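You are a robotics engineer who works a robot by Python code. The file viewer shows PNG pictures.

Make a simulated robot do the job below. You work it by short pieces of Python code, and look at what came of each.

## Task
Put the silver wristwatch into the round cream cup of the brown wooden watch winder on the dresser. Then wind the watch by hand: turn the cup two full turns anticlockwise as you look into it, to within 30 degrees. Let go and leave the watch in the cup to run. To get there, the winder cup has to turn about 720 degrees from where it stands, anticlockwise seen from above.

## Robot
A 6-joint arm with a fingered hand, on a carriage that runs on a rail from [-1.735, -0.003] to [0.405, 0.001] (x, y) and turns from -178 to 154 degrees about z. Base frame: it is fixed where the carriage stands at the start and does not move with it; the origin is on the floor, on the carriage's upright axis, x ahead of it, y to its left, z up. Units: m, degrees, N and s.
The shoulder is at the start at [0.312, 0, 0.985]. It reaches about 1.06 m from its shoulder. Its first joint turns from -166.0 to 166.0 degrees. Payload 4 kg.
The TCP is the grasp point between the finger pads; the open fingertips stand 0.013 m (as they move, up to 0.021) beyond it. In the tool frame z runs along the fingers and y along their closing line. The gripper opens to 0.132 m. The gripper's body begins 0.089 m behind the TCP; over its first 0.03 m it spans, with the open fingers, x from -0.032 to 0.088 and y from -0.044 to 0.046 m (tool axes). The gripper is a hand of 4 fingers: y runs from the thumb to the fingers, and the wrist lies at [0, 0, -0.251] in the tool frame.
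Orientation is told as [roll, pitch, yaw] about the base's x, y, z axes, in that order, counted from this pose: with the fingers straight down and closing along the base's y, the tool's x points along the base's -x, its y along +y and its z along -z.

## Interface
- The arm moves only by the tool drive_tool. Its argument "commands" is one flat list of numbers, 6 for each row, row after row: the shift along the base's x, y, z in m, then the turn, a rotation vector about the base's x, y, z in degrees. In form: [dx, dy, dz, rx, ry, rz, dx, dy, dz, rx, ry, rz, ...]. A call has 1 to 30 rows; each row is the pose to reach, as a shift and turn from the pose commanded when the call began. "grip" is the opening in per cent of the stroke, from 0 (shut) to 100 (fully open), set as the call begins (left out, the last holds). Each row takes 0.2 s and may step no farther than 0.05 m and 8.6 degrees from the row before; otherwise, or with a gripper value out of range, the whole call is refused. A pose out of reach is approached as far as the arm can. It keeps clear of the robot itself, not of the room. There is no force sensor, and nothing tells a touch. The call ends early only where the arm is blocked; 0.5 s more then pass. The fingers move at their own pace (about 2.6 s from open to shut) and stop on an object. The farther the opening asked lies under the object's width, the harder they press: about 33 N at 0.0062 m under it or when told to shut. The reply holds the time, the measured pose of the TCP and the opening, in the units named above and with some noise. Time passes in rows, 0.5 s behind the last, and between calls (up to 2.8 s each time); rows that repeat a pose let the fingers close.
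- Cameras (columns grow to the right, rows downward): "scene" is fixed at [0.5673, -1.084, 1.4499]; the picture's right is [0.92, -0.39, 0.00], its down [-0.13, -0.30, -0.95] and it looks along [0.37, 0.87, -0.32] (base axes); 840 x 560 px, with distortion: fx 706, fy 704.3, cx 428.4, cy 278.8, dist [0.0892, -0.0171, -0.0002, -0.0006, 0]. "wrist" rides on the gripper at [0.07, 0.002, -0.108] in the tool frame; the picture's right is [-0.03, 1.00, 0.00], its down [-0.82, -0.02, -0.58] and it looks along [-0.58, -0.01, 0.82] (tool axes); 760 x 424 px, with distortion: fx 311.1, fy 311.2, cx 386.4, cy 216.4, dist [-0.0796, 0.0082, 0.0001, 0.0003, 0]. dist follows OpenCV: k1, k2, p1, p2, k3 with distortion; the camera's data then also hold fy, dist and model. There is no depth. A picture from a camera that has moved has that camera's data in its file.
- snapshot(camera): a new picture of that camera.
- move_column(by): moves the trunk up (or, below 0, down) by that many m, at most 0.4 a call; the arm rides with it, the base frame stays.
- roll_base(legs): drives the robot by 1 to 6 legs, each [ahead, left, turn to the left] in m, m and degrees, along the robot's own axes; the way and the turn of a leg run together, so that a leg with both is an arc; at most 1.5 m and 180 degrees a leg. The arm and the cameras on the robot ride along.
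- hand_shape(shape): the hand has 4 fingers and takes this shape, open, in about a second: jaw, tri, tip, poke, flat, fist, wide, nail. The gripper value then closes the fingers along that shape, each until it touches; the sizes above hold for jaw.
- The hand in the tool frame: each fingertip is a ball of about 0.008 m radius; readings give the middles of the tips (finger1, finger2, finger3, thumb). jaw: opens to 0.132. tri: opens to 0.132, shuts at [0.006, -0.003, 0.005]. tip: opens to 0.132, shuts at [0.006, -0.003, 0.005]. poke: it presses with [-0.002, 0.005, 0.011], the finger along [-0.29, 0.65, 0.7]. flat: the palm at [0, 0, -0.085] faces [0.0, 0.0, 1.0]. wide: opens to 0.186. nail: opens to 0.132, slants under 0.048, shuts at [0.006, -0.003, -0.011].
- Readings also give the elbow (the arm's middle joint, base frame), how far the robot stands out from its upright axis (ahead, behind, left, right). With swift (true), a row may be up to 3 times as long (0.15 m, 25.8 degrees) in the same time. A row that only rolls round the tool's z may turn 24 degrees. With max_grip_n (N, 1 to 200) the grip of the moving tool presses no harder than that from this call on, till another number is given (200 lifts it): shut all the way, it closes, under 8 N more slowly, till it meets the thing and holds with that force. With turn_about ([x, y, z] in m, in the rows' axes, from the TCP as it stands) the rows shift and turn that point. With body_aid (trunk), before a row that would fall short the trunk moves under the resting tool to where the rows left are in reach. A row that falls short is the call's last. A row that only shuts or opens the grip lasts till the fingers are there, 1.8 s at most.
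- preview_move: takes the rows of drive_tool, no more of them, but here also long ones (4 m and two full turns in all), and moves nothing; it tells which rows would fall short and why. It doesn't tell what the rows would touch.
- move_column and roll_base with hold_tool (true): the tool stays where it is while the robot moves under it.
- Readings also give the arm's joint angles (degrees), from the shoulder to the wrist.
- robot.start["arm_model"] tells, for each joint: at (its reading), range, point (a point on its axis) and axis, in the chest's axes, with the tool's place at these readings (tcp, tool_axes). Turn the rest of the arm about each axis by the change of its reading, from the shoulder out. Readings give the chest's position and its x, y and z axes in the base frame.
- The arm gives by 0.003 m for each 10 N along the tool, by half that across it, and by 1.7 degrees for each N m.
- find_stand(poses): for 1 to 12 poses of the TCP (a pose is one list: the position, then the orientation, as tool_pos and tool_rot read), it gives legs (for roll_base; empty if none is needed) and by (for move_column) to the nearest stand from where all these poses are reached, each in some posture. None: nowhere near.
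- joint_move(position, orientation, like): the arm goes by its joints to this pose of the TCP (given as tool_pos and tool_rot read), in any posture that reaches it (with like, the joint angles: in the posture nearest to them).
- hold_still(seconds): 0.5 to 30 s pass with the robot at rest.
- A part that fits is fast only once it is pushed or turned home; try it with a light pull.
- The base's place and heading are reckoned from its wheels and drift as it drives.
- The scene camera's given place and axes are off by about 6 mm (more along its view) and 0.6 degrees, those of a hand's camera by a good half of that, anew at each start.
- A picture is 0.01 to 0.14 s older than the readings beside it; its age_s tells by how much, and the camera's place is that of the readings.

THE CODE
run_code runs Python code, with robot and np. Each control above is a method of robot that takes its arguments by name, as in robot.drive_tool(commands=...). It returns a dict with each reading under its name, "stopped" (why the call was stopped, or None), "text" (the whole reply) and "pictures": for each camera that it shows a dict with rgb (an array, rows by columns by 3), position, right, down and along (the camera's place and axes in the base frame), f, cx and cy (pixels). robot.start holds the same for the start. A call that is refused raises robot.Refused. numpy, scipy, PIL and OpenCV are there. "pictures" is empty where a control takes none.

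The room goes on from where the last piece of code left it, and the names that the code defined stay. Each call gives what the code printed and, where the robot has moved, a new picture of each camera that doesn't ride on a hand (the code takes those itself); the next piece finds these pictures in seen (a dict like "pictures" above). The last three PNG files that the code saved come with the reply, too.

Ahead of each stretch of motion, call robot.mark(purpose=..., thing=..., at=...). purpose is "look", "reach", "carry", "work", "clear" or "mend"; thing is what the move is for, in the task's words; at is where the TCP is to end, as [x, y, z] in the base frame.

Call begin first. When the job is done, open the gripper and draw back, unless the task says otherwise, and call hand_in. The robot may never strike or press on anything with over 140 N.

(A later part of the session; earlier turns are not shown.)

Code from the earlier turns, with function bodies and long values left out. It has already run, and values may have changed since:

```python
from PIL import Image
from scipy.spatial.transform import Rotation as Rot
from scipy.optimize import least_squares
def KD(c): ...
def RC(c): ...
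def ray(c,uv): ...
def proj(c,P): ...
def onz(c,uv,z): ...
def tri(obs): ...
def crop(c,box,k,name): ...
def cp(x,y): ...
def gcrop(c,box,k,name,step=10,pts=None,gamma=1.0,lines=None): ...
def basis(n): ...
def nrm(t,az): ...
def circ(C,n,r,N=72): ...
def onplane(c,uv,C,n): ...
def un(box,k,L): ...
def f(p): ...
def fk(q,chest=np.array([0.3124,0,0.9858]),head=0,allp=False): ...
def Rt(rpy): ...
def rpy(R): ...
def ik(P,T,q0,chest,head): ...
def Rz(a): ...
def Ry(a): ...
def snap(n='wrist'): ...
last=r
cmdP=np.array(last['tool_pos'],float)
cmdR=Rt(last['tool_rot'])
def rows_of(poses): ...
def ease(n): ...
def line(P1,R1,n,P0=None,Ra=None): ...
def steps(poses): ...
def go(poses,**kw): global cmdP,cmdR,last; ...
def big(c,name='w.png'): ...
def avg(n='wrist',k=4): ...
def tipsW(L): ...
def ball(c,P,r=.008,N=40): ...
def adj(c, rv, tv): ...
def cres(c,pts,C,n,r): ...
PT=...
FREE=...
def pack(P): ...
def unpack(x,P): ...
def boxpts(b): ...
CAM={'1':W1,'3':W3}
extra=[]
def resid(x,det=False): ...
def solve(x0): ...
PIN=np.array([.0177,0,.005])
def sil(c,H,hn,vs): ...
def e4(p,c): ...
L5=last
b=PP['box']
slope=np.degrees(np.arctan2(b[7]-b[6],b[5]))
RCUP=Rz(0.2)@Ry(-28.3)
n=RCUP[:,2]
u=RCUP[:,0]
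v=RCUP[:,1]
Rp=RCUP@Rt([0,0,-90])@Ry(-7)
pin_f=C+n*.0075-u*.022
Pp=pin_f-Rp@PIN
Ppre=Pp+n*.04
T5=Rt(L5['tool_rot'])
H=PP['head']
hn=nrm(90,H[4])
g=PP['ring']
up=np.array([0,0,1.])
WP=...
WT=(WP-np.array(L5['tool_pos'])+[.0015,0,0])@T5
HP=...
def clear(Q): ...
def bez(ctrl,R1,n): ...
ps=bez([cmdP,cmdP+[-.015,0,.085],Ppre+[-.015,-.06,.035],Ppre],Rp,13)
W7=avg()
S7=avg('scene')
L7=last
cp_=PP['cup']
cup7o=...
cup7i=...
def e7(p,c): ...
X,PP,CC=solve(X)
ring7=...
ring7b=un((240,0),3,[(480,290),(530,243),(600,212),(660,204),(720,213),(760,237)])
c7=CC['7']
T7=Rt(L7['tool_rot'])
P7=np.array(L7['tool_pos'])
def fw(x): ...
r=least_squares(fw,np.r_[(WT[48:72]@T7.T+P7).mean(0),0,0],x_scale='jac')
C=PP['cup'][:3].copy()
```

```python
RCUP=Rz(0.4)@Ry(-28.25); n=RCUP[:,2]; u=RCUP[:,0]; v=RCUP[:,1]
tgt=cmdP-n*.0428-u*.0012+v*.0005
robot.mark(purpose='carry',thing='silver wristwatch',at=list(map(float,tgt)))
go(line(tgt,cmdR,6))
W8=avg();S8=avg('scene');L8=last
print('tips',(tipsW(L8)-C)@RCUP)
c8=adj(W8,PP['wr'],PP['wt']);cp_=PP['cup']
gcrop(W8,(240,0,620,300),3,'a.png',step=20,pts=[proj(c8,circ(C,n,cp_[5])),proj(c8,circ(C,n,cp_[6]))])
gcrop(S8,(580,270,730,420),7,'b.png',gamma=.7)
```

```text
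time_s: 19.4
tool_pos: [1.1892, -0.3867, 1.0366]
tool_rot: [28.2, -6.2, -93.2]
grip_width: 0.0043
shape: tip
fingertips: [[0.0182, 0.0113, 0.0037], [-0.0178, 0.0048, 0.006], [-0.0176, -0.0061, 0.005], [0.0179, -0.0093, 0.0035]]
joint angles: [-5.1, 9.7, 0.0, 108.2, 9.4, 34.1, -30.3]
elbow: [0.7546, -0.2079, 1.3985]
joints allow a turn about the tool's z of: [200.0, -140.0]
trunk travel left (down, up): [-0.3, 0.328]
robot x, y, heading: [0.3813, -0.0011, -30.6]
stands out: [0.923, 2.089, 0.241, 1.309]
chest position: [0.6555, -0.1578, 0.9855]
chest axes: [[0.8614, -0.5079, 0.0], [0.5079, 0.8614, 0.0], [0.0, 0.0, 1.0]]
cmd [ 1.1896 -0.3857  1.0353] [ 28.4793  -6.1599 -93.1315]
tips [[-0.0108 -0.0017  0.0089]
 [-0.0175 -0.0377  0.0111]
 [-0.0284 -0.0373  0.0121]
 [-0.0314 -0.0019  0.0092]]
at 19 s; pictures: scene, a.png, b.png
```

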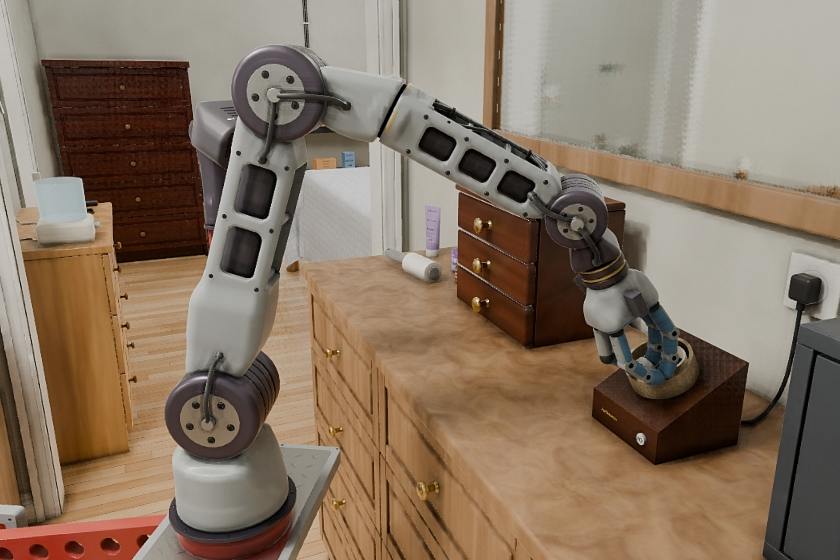

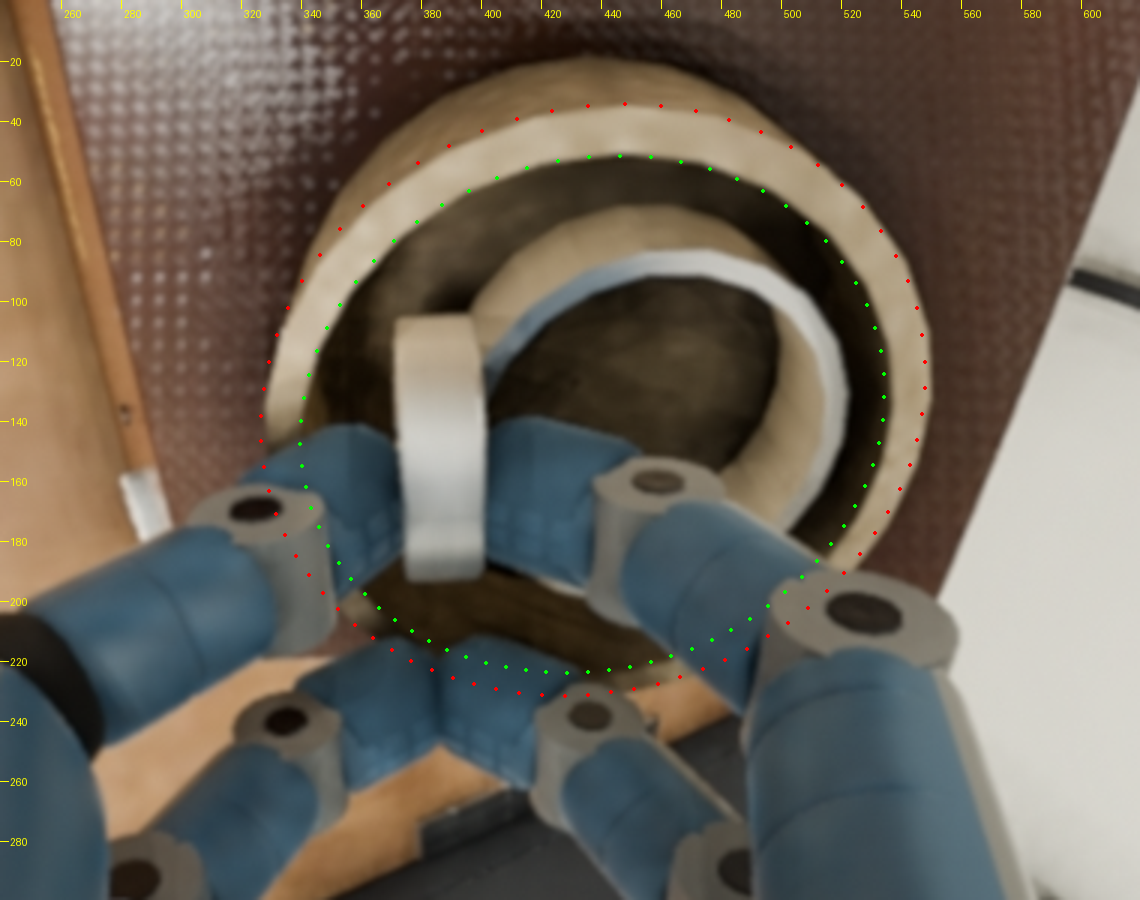

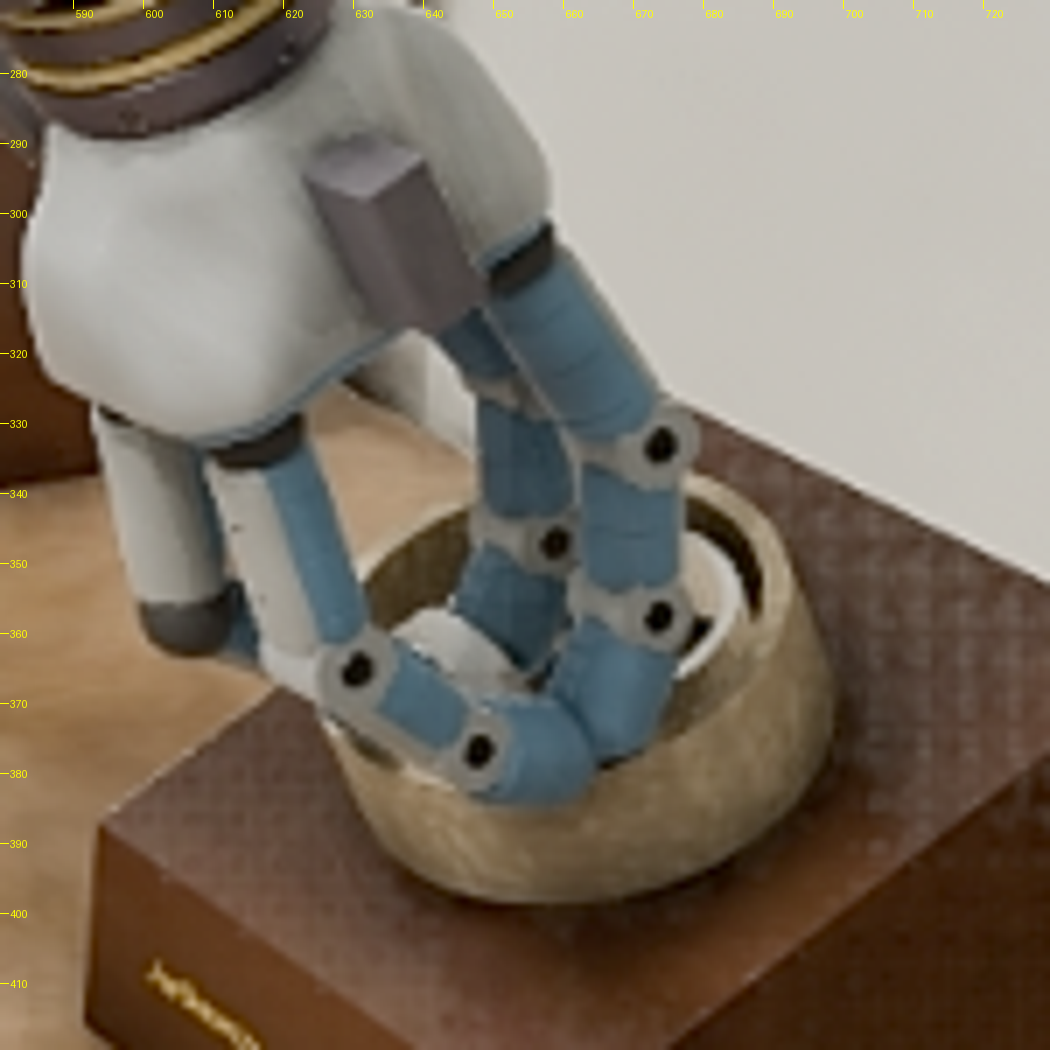

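```python
tgt=cmdP-n*.0018
robot.mark(purpose='clear',thing='silver wristwatch',at=list(map(float,tgt)))
go([(tgt,cmdR)]*3,grip=16)
W9=avg();S9=avg('scene');L9=last
print('tips',(tipsW(L9)-C)@RCUP)
gcrop(W9,(240,0,620,300),3,'a.png',step=20)
gcrop(S9,(580,270,730,420),7,'b.png',gamma=.7)
```

```text
time_s: 20.6
tool_pos: [1.1919, -0.386, 1.0353]
tool_rot: [28.4, -6.2, -93.3]
grip_width: 0.0245
shape: tip
fingertips: [[0.0173, 0.0198, 0.0046], [-0.0183, 0.0176, 0.006], [-0.018, -0.0199, 0.0039], [0.0185, -0.0149, 0.0039]]
joint angles: [-5.2, 9.8, 0.0, 108.1, 9.4, 33.9, -30.2]
elbow: [0.7573, -0.2072, 1.3954]
joints allow a turn about the tool's z of: [200.0, -140.0]
trunk travel left (down, up): [-0.3, 0.328]
robot x, y, heading: [0.3813, -0.0011, -30.6]
stands out: [0.933, 2.09, 0.241, 1.309]
chest position: [0.6556, -0.1578, 0.9855]
chest axes: [[0.8615, -0.5077, 0.0], [0.5077, 0.8615, 0.0], [0.0, 0.0, 1.0]]
cmd [ 1.1904 -0.3857  1.0337] [ 28.4793  -6.1599 -93.1315]
tips [[-0.0005 -0.0021  0.0057]
 [-0.0029 -0.0376  0.0088]
 [-0.0404 -0.0368  0.0108]
 [-0.0352 -0.0006  0.0063]]
at 21 s; pictures: scene, a.png, b.png
```

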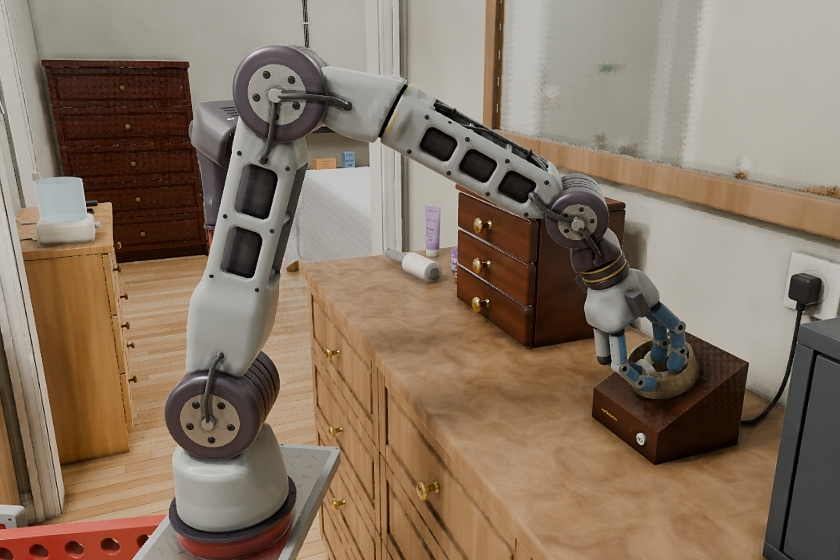

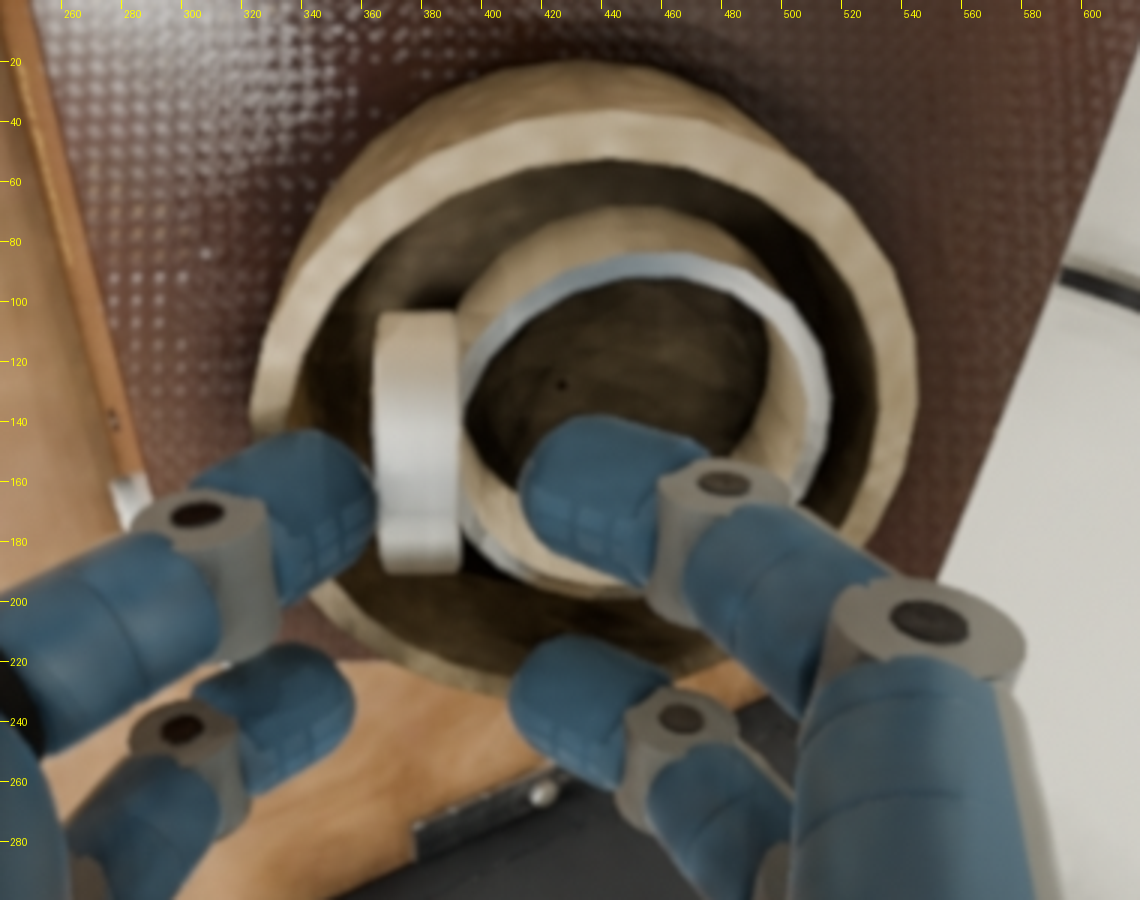

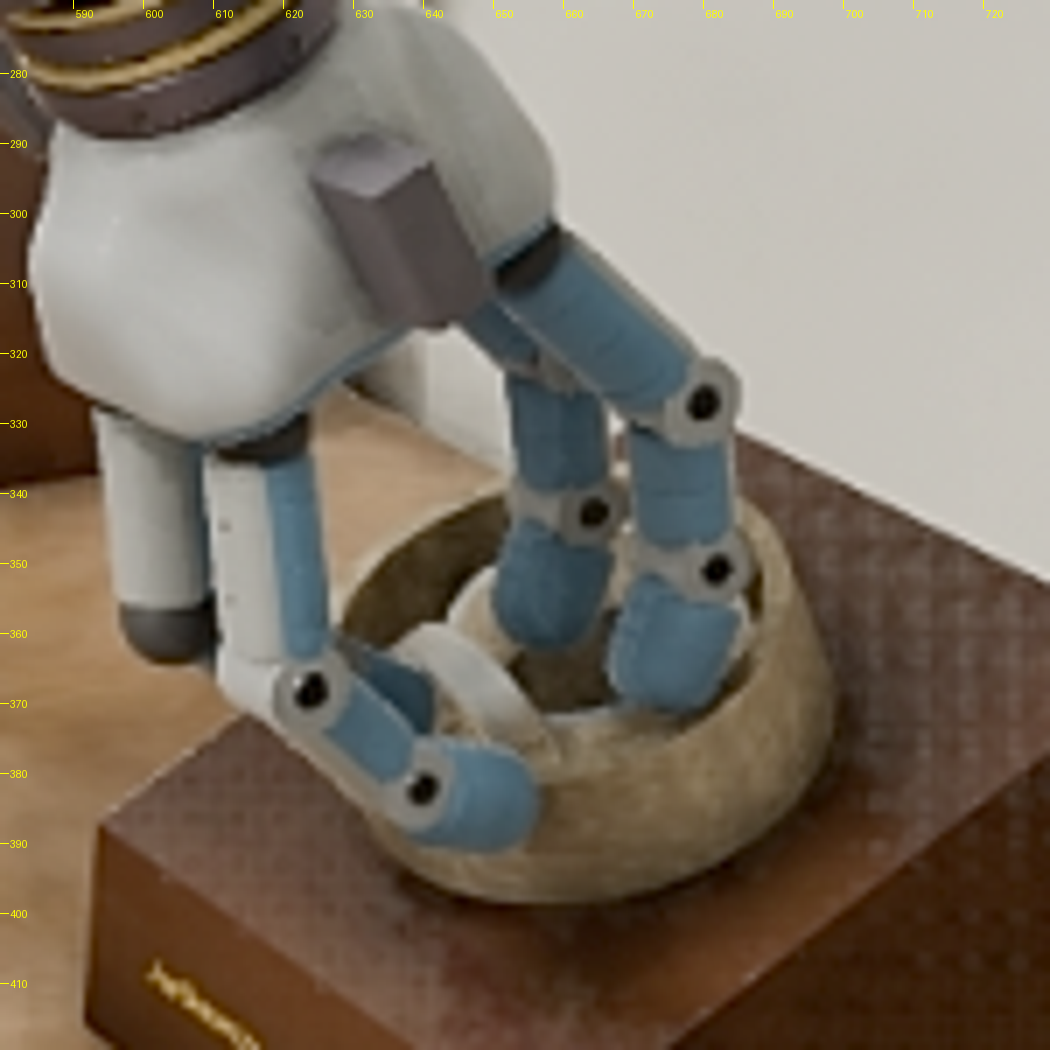

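```python
def Rc(phi): return RCUP@Rt([0,0,phi])
ch=np.array(last['chest position']);hdg=-30.52
for phi,q7 in [(-220,90),(-100,-30),(20,-150)]:
    print(phi,ik(C-n*.008,Rc(phi),np.array([-5,12,0,108,20,36,q7]),ch,hdg))
robot.mark(purpose='clear',thing='silver wristwatch',at=list(map(float,cmdP+n*.022)))
go(line(cmdP+n*.022,cmdR,3))
N=22;Pa=cmdP.copy();Pb=C+n*.030
ps=[]
for t in ease(N):
    w=min(1,t*1.6);w=w*w*(3-2*w)
    ps.append((Pa+(Pb-Pa)*w,RCUP@Rt([0,0,-90-125*t])@Ry(-7*(1-w))))
print(steps(ps))
Wa=avg(k=2);gcrop(Wa,(240,0,620,300),3,'a.png',step=20)
print(robot.preview_move(commands=rows_of(ps))['text'])
```

```text
-220 (array([ -5.2093,  13.8647,   0.    , 103.8218,  19.4248,  38.1036,
        91.4985]), np.float64(4.656768499859372e-11))
-100 (array([ -5.223 ,  13.8698,   0.    , 103.8053,  19.4118,  38.1104,
       -28.4768]), np.float64(6.814384416700192e-11))
20 (array([  -5.2243,   13.8564,    0.    ,  103.834 ,   19.4175,   38.0956,
       -148.4833]), np.float64(4.6861745152261254e-11))
time_s: 21.8
tool_pos: [1.1805, -0.386, 1.0532]
tool_rot: [28.2, -6.2, -93.2]
grip_width: 0.0201
shape: tip
fingertips: [[0.0182, 0.0169, 0.0051], [-0.0183, 0.0176, 0.006], [-0.0178, -0.0186, 0.0051], [0.0171, -0.0175, 0.005]]
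joint angles: [-4.6, 7.8, 0.0, 107.9, 9.3, 36.4, -30.5]
elbow: [0.7424, -0.2002, 1.4012]
joints allow a turn about the tool's z of: [200.0, -140.0]
trunk travel left (down, up): [-0.3, 0.328]
robot x, y, heading: [0.3813, -0.0011, -30.6]
stands out: [0.923, 2.089, 0.241, 1.309]
chest position: [0.6555, -0.1578, 0.9855]
chest axes: [[0.8614, -0.5079, 0.0], [0.5079, 0.8614, 0.0], [0.0, 0.0, 1.0]]
cmd [ 1.18   -0.3857  1.0531] [ 28.4793  -6.1599 -93.1315]
(np.float64(0.004566079484026763), np.float64(8.74178044208898))
every row is in reach
fingertips at the last pose, as now bent (base frame): [[1.209, -0.393, 1.058], [1.183, -0.372, 1.044], [1.2, -0.343, 1.054], [1.226, -0.364, 1.068]]
at 22 s; pictures: scene, a.png
```

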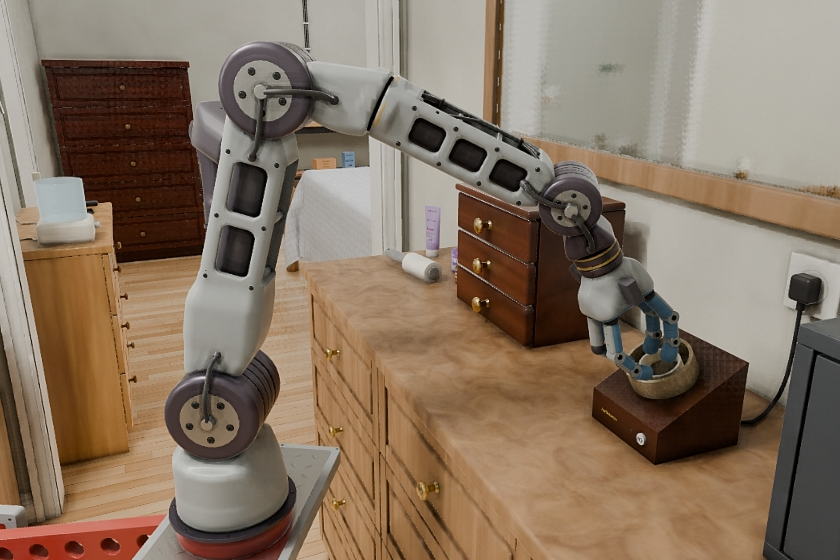

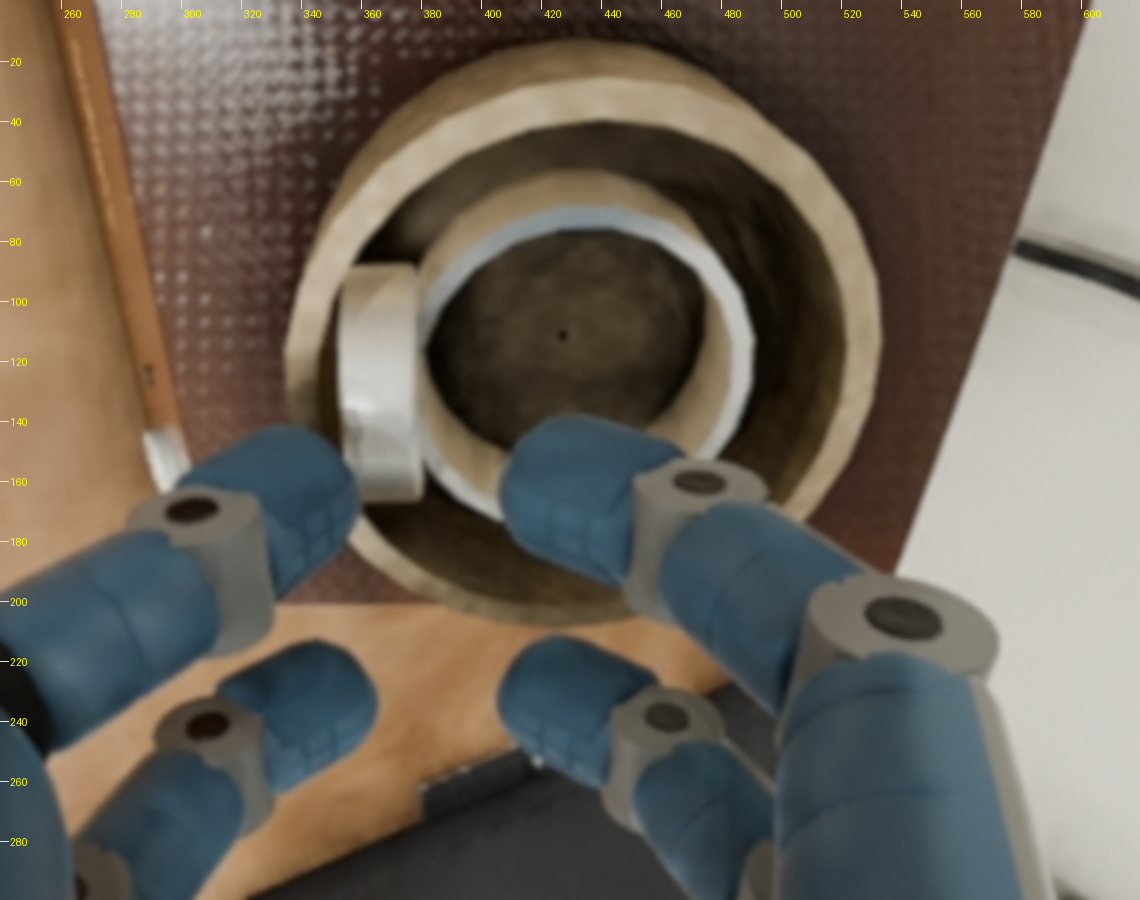

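```python
N=24;Pa=cmdP.copy();Pb=C+n*.030;PG=C-n*.009
def sm(x): x=min(1,max(0,x)); return x*x*(3-2*x)
ps=[]
for i,t in enumerate(ease(N)):
    w=sm((i+1)/12);d=sm((i+1-13)/11)
    ps.append((Pa+(Pb-Pa)*w+(PG-Pb)*d,RCUP@Rt([0,0,-90-120*t])@Ry(-7*(1-w))))
print(steps(ps))
robot.mark(purpose='reach',thing='winder cup',at=list(map(float,PG)))
go(ps,grip=86)
Wb=avg();Sb=avg('scene');Lb=last
print('tips',(tipsW(Lb)-C)@RCUP)
cb=adj(Wb,PP['wr'],PP['wt']);cp_=PP['cup']
gcrop(Wb,(180,40,600,360),3,'a.png',step=20,pts=[proj(cb,circ(C,n,cp_[5])),proj(cb,circ(C,n,cp_[6]))])
gcrop(Sb,(580,270,730,420),7,'b.png',gamma=.7)
```

```text
(np.float64(0.005303531179564154), np.float64(7.6583419832115025))
time_s: 27.1
tool_pos: [1.2201, -0.3691, 1.0259]
tool_rot: [-15.3, 24.3, 147.0]
grip_width: 0.1132
shape: tip
fingertips: [[0.0181, 0.0643, 0.0058], [-0.0175, 0.0648, 0.0048], [-0.0189, -0.0648, 0.0061], [0.0179, -0.0651, 0.006]]
joint angles: [-5.1, 14.2, 0.0, 103.7, 20.0, 38.0, 81.2]
elbow: [0.7836, -0.2192, 1.3907]
joints allow a turn about the tool's z of: [90.0, -250.0]
trunk travel left (down, up): [-0.3, 0.328]
robot x, y, heading: [0.3813, -0.0011, -30.6]
stands out: [0.941, 2.089, 0.241, 1.309]
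chest position: [0.6555, -0.1578, 0.9855]
chest axes: [[0.8614, -0.5079, 0.0], [0.5079, 0.8614, 0.0], [0.0, 0.0, 1.0]]
cmd [ 1.2199 -0.3672  1.0261] [-15.038   24.199  147.1585]
tips [[-0.0165 -0.0666 -0.0152]
 [-0.0475 -0.0492 -0.0143]
 [ 0.0163  0.0637 -0.0152]
 [ 0.0483  0.0455 -0.015 ]]
at 27 s; pictures: scene, a.png, b.png
```

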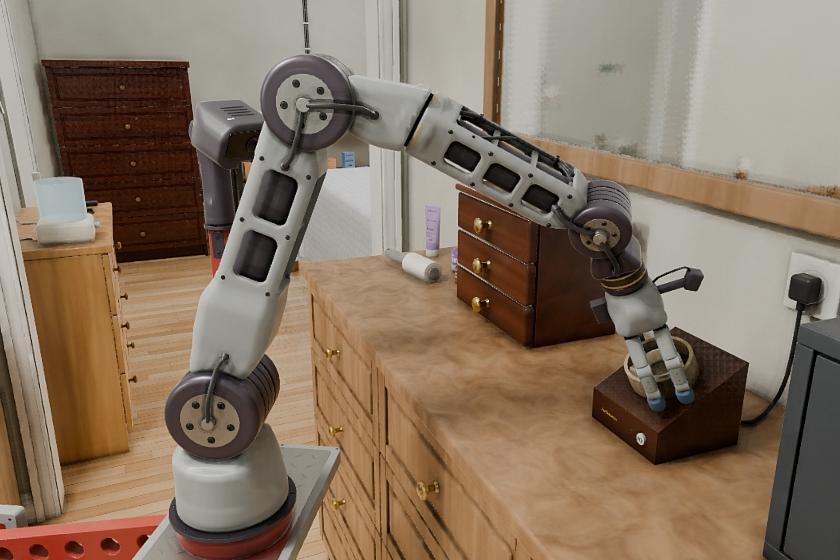

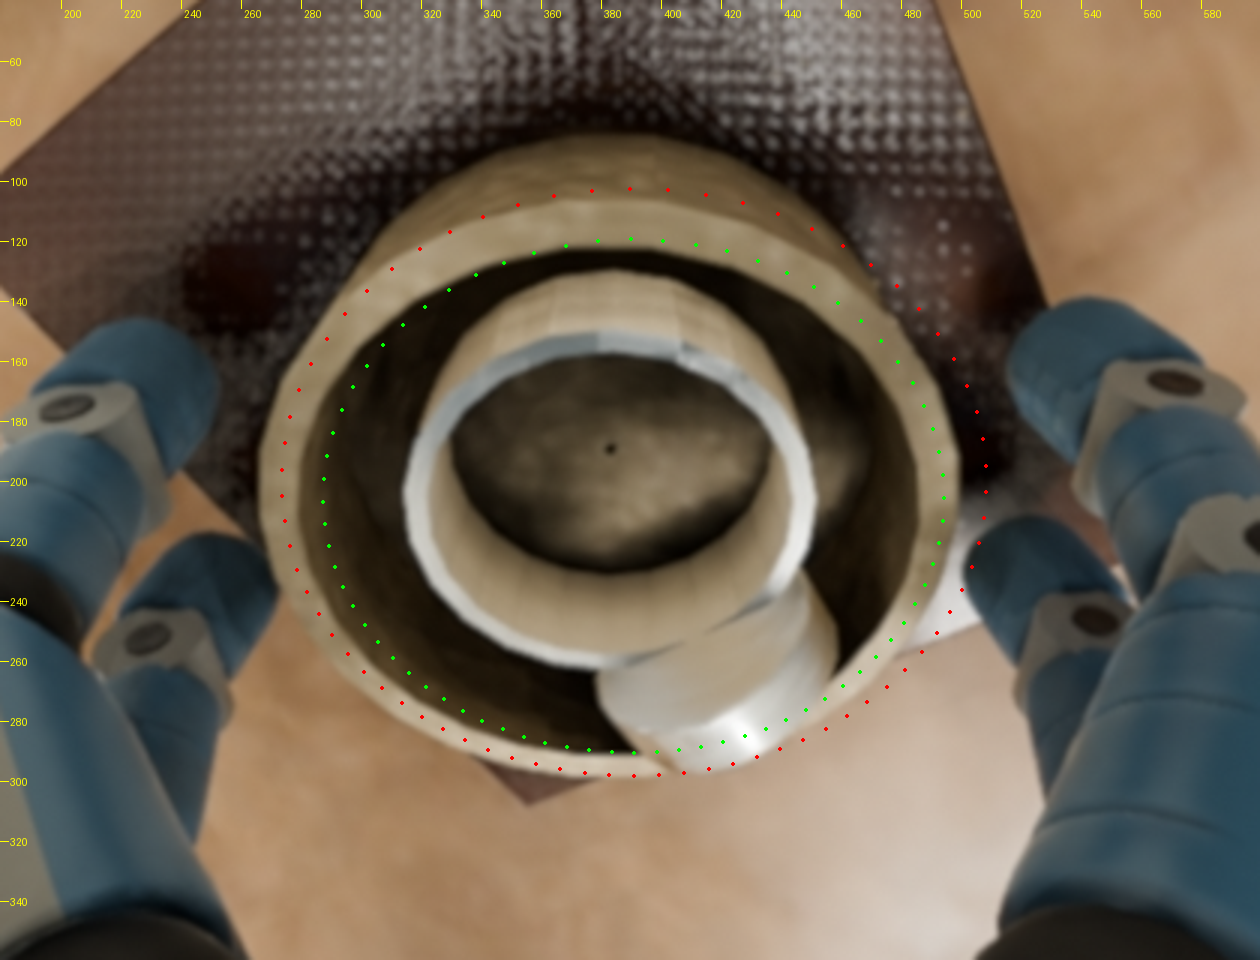

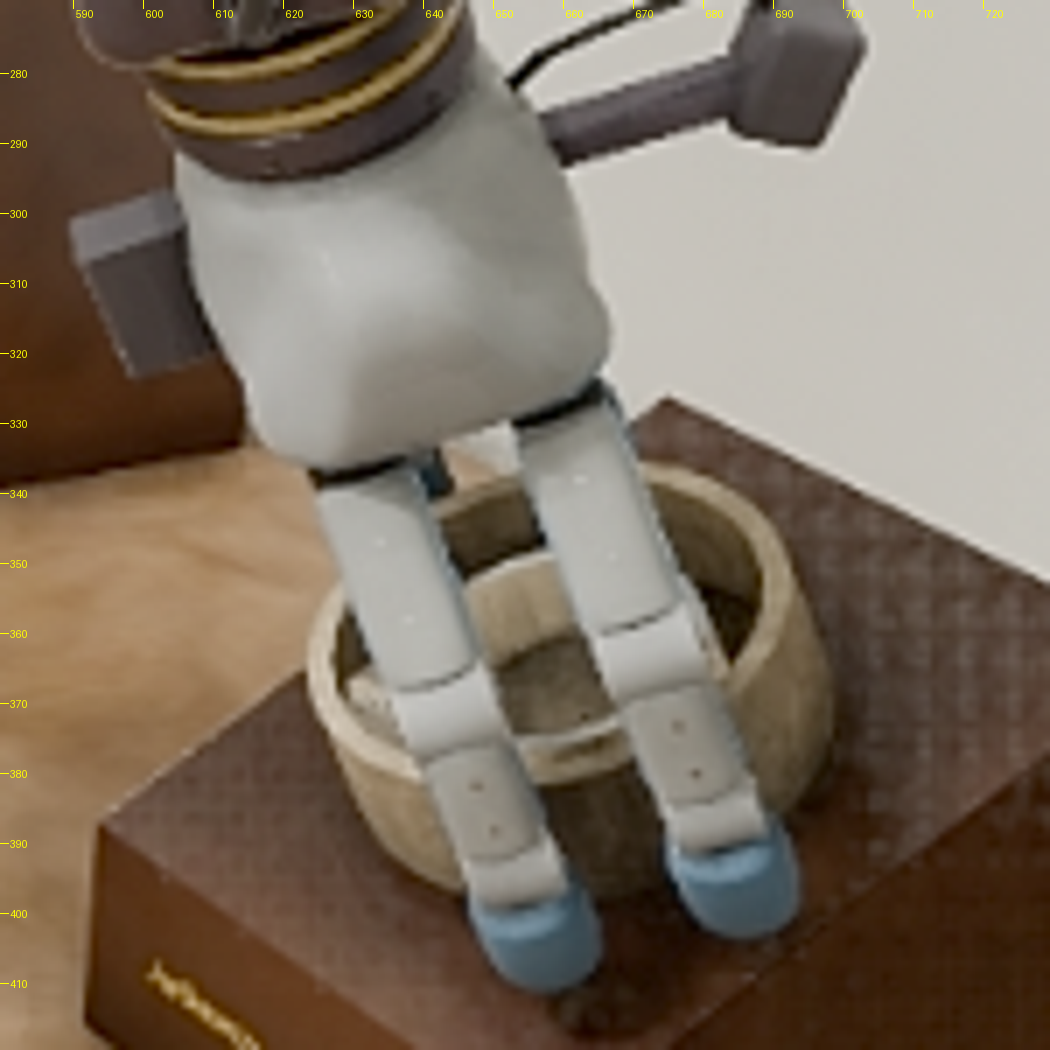

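```python
CAM['b']=Wb
cupbo=un((180,40),3,[(258,500),(265,420),(295,345),(350,285),(430,235),(520,207),(610,198),(700,205),(785,234),(865,288),(925,360),(957,450),(955,530),(920,620),(860,690),(640,776),(560,773),(450,748),(350,688),(285,600)])
cupbi=un((180,40),3,[(298,500),(305,435),(332,375),(385,320),(455,278),(530,256),(610,248),(690,255),(765,280),(835,325),(890,390),(917,465),(914,535),(885,612),(845,668),(620,756),(550,751),(455,728),(370,675),(318,595)])
cupbb=un((180,40),3,[(400,215),(470,168),(545,140),(615,132),(690,140),(760,168),(830,222)])
FREE['dot'].append(('b',un((180,40),3,[(610,449)])[0]))
CAM['a']=Wa;FREE['dot'].append(('a',un((240,0),3,[(562,335)])[0]))
CAM['9']=W9;FREE['dot'].append(('9',un((240,0),3,[(561,385)])[0]))
PT['flt'].append(('b',un((180,40),3,[(528,805)])[0]))
def eb(p,c):
    C=p['cup'][:3];n=nrm(*p['cup'][3:5]);ro,ri,h,dp=p['cup'][5:]
    return {'cupb':np.r_[cres(c['b'],cupbo,C,n,ro),cres(c['b'],cupbi,C,n,ri),cres(c['b'],cupbb,C-n*h,n,ro)]*.4}
extra[:]=[e4,e7,eb]
X,PP,CC=solve(X)
Tb=Rt(Lb['tool_rot']);print('cup centre in tool frame',Tb.T@(PP['cup'][:3]-Lb['tool_pos']),'dot',Tb.T@(PP['dot']-Lb['tool_pos']))
print('new-old',(PP['cup'][:3]-C)@RCUP)
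```

```text
wr [-0.13    0.0345  0.3365] +- [0.0554 0.0674 0.1261]
wt [ 0.0016 -0.0015 -0.008 ] +- [0.0003 0.0004 0.0005]
sr [-0.6643  0.118   0.1202] +- [0.1803 0.1891 0.0926]
st [ 0.0043 -0.0012  0.0072] +- [0.0033 0.0032 0.0017]
box [ 1.167  -0.3663  0.9206  0.3763  0.139   0.1394  0.0472  0.1228] +- [0.0004 0.0003 0.0007 0.1352 0.0005 0.0005 0.0007 0.0006]
cup [  1.2163  -0.3659   1.036   28.5117 180.442    0.047    0.0416   0.032
   0.0265] +- [0.0003 0.0001 0.0004 0.2441 0.236  0.0001 0.0001 0.0008 0.0009]
ring [ 1.223  -0.4925  0.9394  0.0273  0.0186] +- [0.0003 0.0002 0.0007 0.0002 0.0011]
head [  1.1925  -0.5139   0.9387  90.9434 215.2808   0.0185   0.0116   0.0169] +- [0.0005 0.0004 0.0006 2.293  0.8088 0.0002 0.0004 0.0004]
brk [ 1.237 -0.592  0.922] +- [0.0011 0.0018 0.0025]
btn [ 1.1621 -0.4082  0.9441] +- [0.0006 0.0005 0.0008]
dot [ 1.2291 -0.3659  1.0124] +- [0.0004 0.0002 0.0006]
prior [-0.2  0.1  0.6  0.3 -0.3 -1.6 -0.6  0.1  0.1  0.3 -0.1  0.5]
fl [ 0.  -0.   0.6 -0.5]
flt [-0.  -0.  -0.2  0.1  0.4  0. ]
frt [ 0.1  0.  -0.5 -0.   0.5 -0.2]
fr [ 0.2  0.1  0.2 -0.1]
br [ 0.1 -0.1]
bl [ 0.2 -1.7]
brt [ 0.4 -0.4 -0.1  0.3 -0.7 -0.2  0.6 -0.1]
blt [-0.2  0.3 -0.   0.8]
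brk [-0.1  0.1 -0.3  0.   0.2 -0.1]
btn [-0.4 -0.1 -0.4 -0.6  0.4  0. ]
dot [-0.1 -0.2  0.3  0.9  0.2 -0.1  1.4 -1.1 -2.2  0.5]
cupS 0.22
cup1 0.38
cup3 0.3
ring 0.3
head 0.2
head3 [ 0.2  0.2  0.2 -0.1  0.1  0.1  0.1]
headz [-0.4  0.1 -0.1]
tipS [ 1.1  0.5 -0.5  0.4  0.3 -1.   0.8 -0.3  0.5  0.3 -0.4  0.3 -0.1  0.2
  0.1  0.4]
tipW [-3.2  2.2 -2.9  0.8 -1.2  1.  -1.   1.9]
ring4 [-0.5  0.2  0.5  0.7  0.5  0.1 -0.2 -0.1 -0.3 -0.6 -0.3 -0.5 -0.5]
head4 [-0.3  0.2  0.2 -0.  -0.1 -0.  -0.2]
sil [ 1.5  0.9  0.1 -0.5]
tipS4 [ 0.6  0.2  0.   0.4 -0.1 -0.8  0.9 -0.2]
cup7 0.35
tilt [0.1 0.2]
cupb 0.36
cup centre in tool frame [-0.0003 -0.0035 -0.0107] dot [-0.0003 -0.0035  0.0161]
new-old [0.0016 0.0013 0.0015]
at 27 s; pictures: none, as the robot has not moved
```

```python
from scipy.ndimage import map_coordinates,gaussian_filter,gaussian_filter1d
C=PP['cup'][:3].copy()
def cw(c): return adj(c,PP['wr'],PP['wt'])
def gray(c): return np.log(c['rgb'].astype(float).mean(2)+8)
TH=np.radians(np.arange(0,360,.5))
def ringpts(Cc,r,z): return Cc+r*(np.outer(np.cos(TH),u)+np.outer(np.sin(TH),v))+z*n
def samp(c,img,Cc,rz):
    out=[]
    for r,z in rz:
        Q=proj(c,ringpts(Cc,r,z)); out.append(map_coordinates(img,[Q[:,1],Q[:,0]],order=1,mode='nearest'))
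    return np.array(out)
def refine(c,C0):
    # align the rim annulus with the bright ring in the picture
    img=gaussian_filter(gray(c),.7)
    def sc(d):
        Cc=C0+RCUP@d; a=samp(c,img,Cc,[(.0426,0),(.0405,0),(.046,0),(.048,0)])
        return -(np.clip(a[0]-a[1],-.3,.8).mean()+np.clip(a[2]-a[3],-.3,.8).mean())
    from scipy.optimize import minimize
    r=minimize(sc,np.zeros(3),method='Nelder-Mead',options=dict(initial_simplex=np.vstack([np.zeros(3),np.eye(3)*.0015]),xatol=3e-5,fatol=1e-4))
    return C0+RCUP@r.x
RZ=[(.047,z) for z in np.arange(-.031,0,.0006)]+[(r,0) for r in np.arange(.047,.0416,-.0004)]+[(.0416,z) for z in np.arange(0,-.0265,-.0006)]+[(r,-.0265) for r in np.arange(.0416,0,-.0007)]
def strip(c):
    c=cw(c);Cc=refine(c,C);a=samp(c,gray(c),Cc,RZ);return a,Cc
def hp(a): return a-gaussian_filter(a,(5,14),mode=('nearest','wrap'))
ims=[]
for W in (W7,W8,Wa,Wb):
    a,Cc=strip(W);print((Cc-C)@RCUP);ims.append(np.clip(128+hp(a)*900,0,255))
Image.fromarray(np.vstack(ims).astype(np.uint8)).resize((1440,len(RZ)*8),Image.BICUBIC).save('a.png')
```

```text
[-0.0002 -0.0001 -0.0004]
[0.0003 0.0004 0.0019]
[-0.0003 -0.0003  0.0006]
[-0.      0.0001 -0.    ]
at 27 s; pictures: a.png
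```

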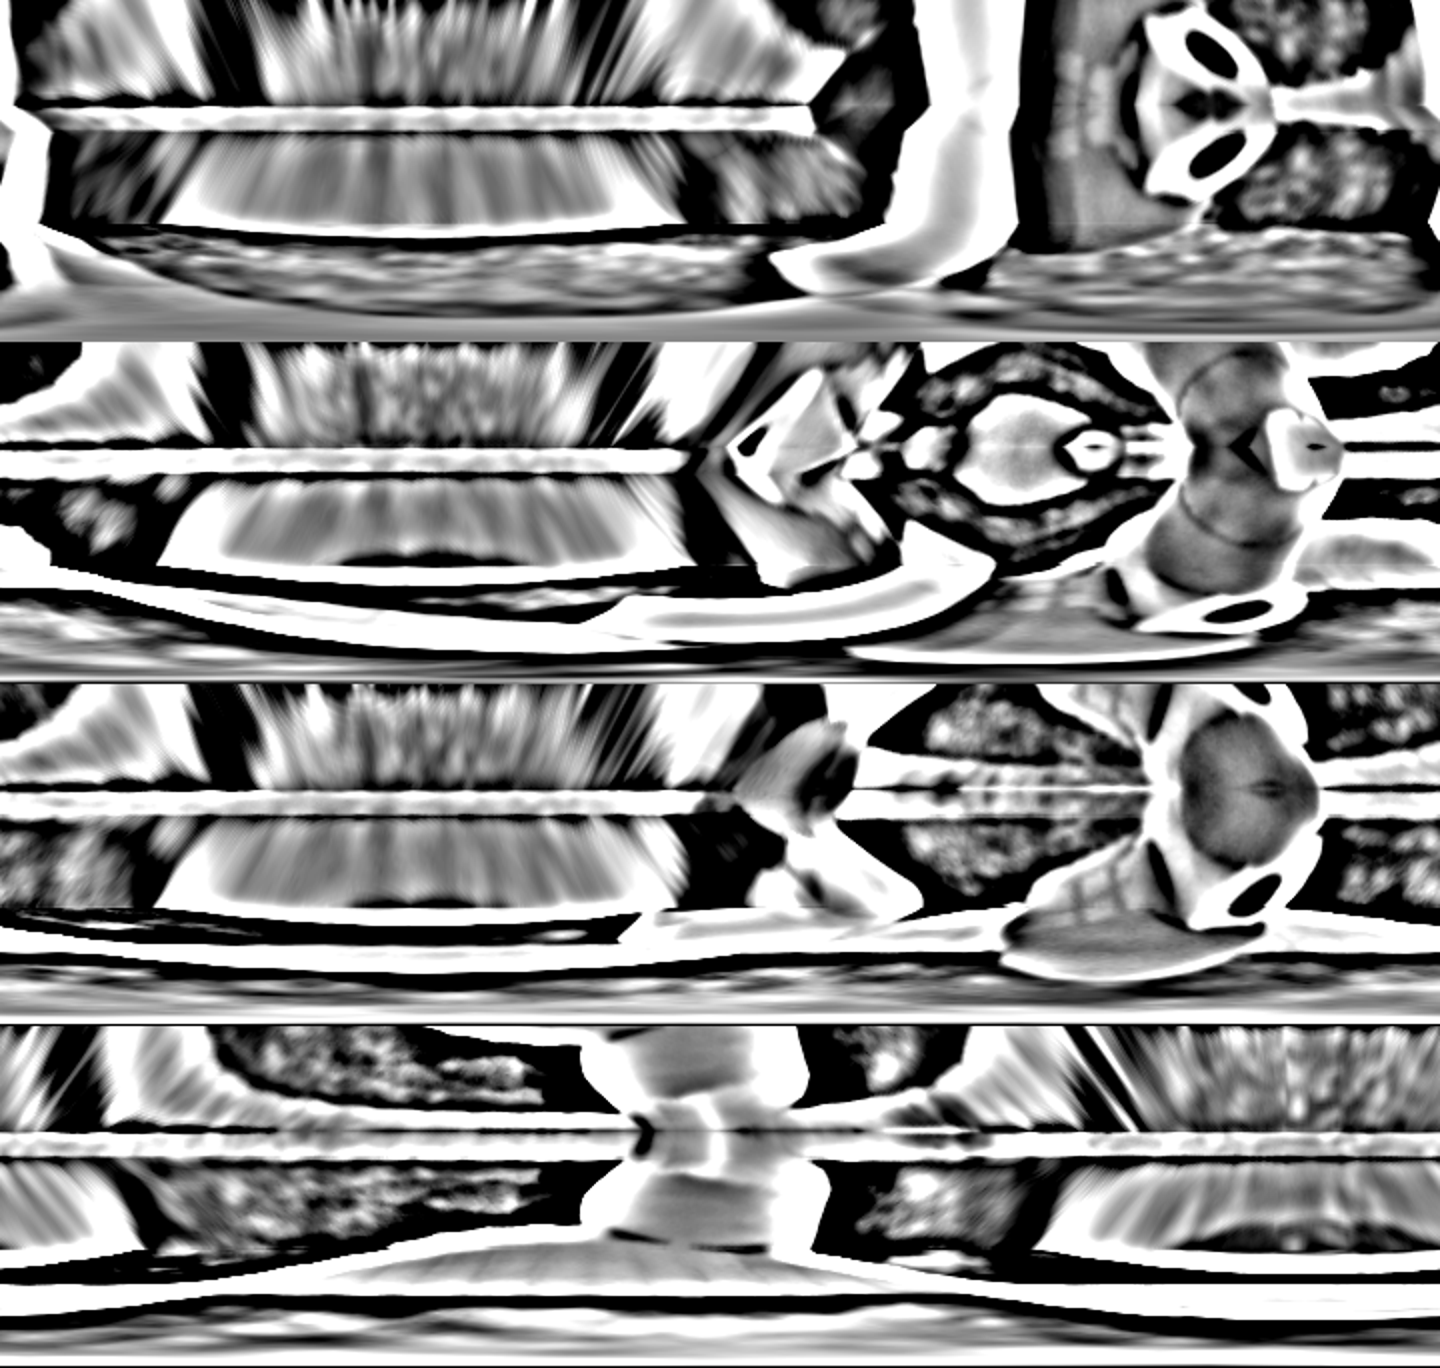

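```python
def rimsig(c,Cc=None):
    c=cw(c);Cc=refine(c,C) if Cc is None else Cc
    rz=[(r,0) for r in np.arange(.0429,.0458,.0004)]
    a=samp(c,gray(c),Cc,rz)
    rgb=np.array([samp(c,c['rgb'][...,k].astype(float),Cc,rz).mean(0) for k in range(3)])
    ok=((rgb[0]-rgb[2])/rgb.mean(0)>.2)&(rgb.mean(0)>60)
    a=gaussian_filter(a,(.8,1.2),mode=('nearest','wrap'))
    h=a-gaussian_filter1d(a,7,axis=1,mode='wrap')
    ok&=np.abs(h).max(0)<.07
    ok=gaussian_filter1d((~ok).astype(float),4,mode='wrap')<.03
    return h*ok,ok
def corr(A,B,top=3):
    (a,ma),(b,mb)=A,B;sc=[]
    for k in range(720):
        bb=np.roll(b,-k,1);m=ma&np.roll(mb,-k)
        sc.append((a[:,m]*bb[:,m]).sum()/np.sqrt((a[:,m]**2).sum()*(bb[:,m]**2).sum()+1e-12) if m.sum()>80 else 0)
    sc=np.array(sc);pk=[k for k in range(720) if sc[k]>=sc[k-1] and sc[k]>sc[(k+1)%720]]
    pk.sort(key=lambda k:-sc[k]);return [(k/2,round(float(sc[k]),2)) for k in pk[:top]]
SG={k:rimsig(W) for k,W in dict(w7=W7,w8=W8,w9=W9,wa=Wa,wb=Wb).items()}
for k in SG: print(k,SG[k][1].sum(),corr(SG['wb'],SG[k]),corr(SG['w7'],SG[k]))
```

```text
w7 235 [(359.5, 0.66), (324.0, 0.41), (311.5, 0.37)] [(0.0, 1.0), (311.0, 0.48), (49.0, 0.48)]
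w8 277 [(0.0, 0.83), (265.0, 0.43), (289.0, 0.35)] [(0.5, 0.8), (61.0, 0.56), (48.5, 0.52)]
w9 287 [(359.0, 0.75), (268.5, 0.4), (312.5, 0.34)] [(0.0, 0.87), (49.0, 0.49), (36.0, 0.45)]
wa 376 [(0.0, 0.58), (225.5, 0.31), (237.5, 0.28)] [(0.5, 0.85), (49.0, 0.48), (72.0, 0.42)]
wb 485 [(0.0, 1.0), (46.5, 0.21), (313.5, 0.21)] [(0.5, 0.66), (36.0, 0.41), (48.5, 0.37)]
at 27 s; pictures: none, as the robot has not moved
```

```python
PG=cmdP-cmdR[:,1]*.0015
robot.mark(purpose='reach',thing='winder cup',at=list(map(float,PG)))
go([(PG,cmdR)]*4,grip=58,max_grip_n=12)
Wc=avg();Lc=last
def tipcentre(L):
    T=np.array(L['fingertips']);r=least_squares(lambda x:np.hypot(T[:,0]-x[0],T[:,1]-x[1])-x[2],[0,0,.055]);return r.x,r.fun
print(tipcentre(Lc));print(corr(SG['wb'],rimsig(Wc)))
gcrop(Wc,(180,40,600,360),3,'a.png',step=20)
```

```text
time_s: 28.4
tool_pos: [1.2202, -0.3691, 1.0264]
tool_rot: [-15.3, 24.3, 147.0]
grip_width: 0.0805
shape: tip
fingertips: [[0.0179, 0.0473, 0.005], [-0.018, 0.0457, 0.0049], [-0.0184, -0.0483, 0.0052], [0.018, -0.0476, 0.0058]]
joint angles: [-5.2, 14.2, 0.0, 103.6, 19.9, 38.0, 81.3]
elbow: [0.7836, -0.2192, 1.3907]
joints allow a turn about the tool's z of: [90.0, -250.0]
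trunk travel left (down, up): [-0.3, 0.328]
robot x, y, heading: [0.3813, -0.0011, -30.6]
stands out: [0.941, 2.089, 0.241, 1.31]
chest position: [0.6555, -0.158, 0.9855]
chest axes: [[0.8613, -0.5082, -0.0001], [0.5082, 0.8613, 0.0001], [0.0, -0.0001, 1.0]]
cmd [ 1.2205 -0.3659  1.0264] [-15.038   24.199  147.1585]
(array([ 0.0005, -0.0008,  0.0506]), array([ 0.0006, -0.0006,  0.0006, -0.0006]))
[(0.5, 0.78), (114.5, 0.26), (197.5, 0.25)]
at 28 s; pictures: scene, a.png
```

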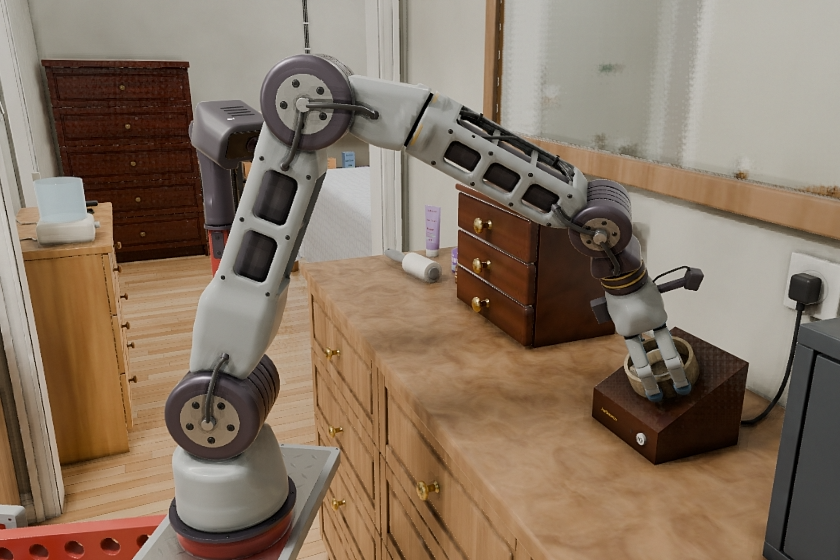

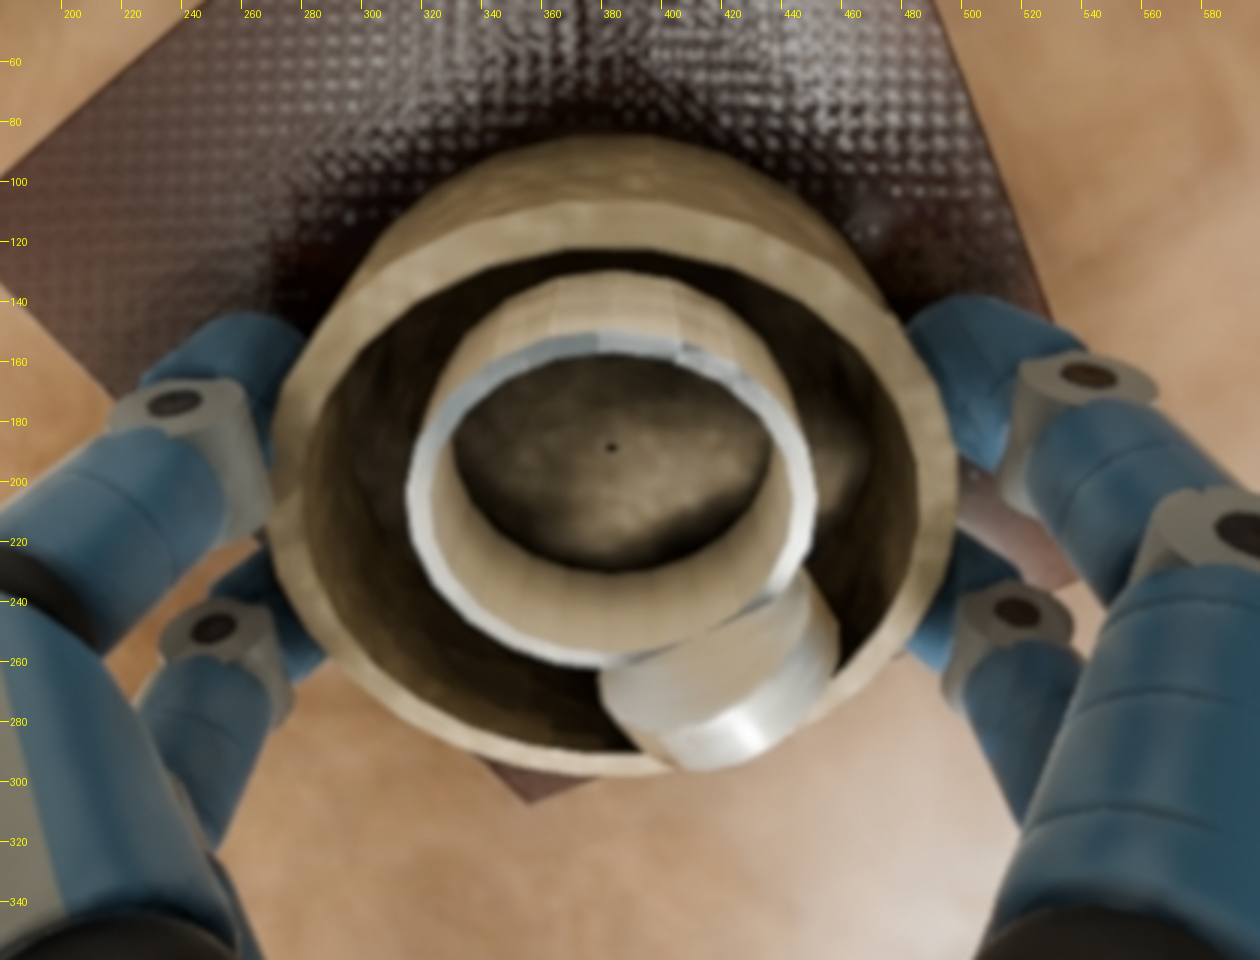

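```python
def trap(N,ramp=4):
    w=np.minimum(1,np.minimum(np.arange(N)+.7,N-np.arange(N)-.3)/ramp);return np.cumsum(w)/w.sum()
def roll(deg,N,lead=0,**kw):
    global cmdR,last
    ax=-cmdR[:,2];rows=[0.]*6*lead
    for t in trap(N): rows+=[0.,0.,0.]+[float(x) for x in ax*deg*t]
    r=robot.drive_tool(commands=rows,**kw);last=r;print(r['text'])
    if r['stopped']: print('STOPPED',r['stopped'])
    cmdR=Rot.from_rotvec(ax*np.radians(deg)).as_matrix()@cmdR
    return r
robot.mark(purpose='work',thing='winder cup',at=list(map(float,cmdP)))
roll(240,22)
Wd=avg();Ld=last;Sd=avg('scene')
print(tipcentre(Ld));sg=rimsig(Wd);print(corr(SG['wb'],sg),corr(SG['w8'],sg))
gcrop(Wd,(180,40,600,360),3,'a.png',step=20)
gcrop(Sd,(570,270,770,480),5,'b.png',gamma=.7)
```

```text
time_s: 33.4
tool_pos: [1.2203, -0.3671, 1.0253]
tool_rot: [-15.3, -23.9, 34.0]
grip_width: 0.0788
shape: tip
fingertips: [[0.0183, 0.0461, 0.0048], [-0.0182, 0.0451, 0.0053], [-0.0184, -0.0483, 0.0052], [0.0196, -0.0479, 0.0064]]
joint angles: [-5.5, 14.1, 0.0, 103.7, 19.0, 37.8, -158.2]
elbow: [0.7827, -0.2167, 1.3883]
joints allow a turn about the tool's z of: [330.0, -10.0]
trunk travel left (down, up): [-0.3, 0.328]
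robot x, y, heading: [0.3813, -0.0011, -30.6]
stands out: [0.969, 2.089, 0.241, 1.309]
chest position: [0.6554, -0.1578, 0.9855]
chest axes: [[0.8614, -0.508, 0.0001], [0.508, 0.8614, 0.0], [-0.0001, 0.0001, 1.0]]
(array([ 0.0007, -0.0014,  0.0504]), array([ 0.0002, -0.0002,  0.0002, -0.0002]))
[(254.5, 0.38), (265.0, 0.38), (241.5, 0.36)] [(241.5, 0.68), (55.0, 0.51), (101.5, 0.44)]
at 33 s; pictures: scene, a.png, b.png
```

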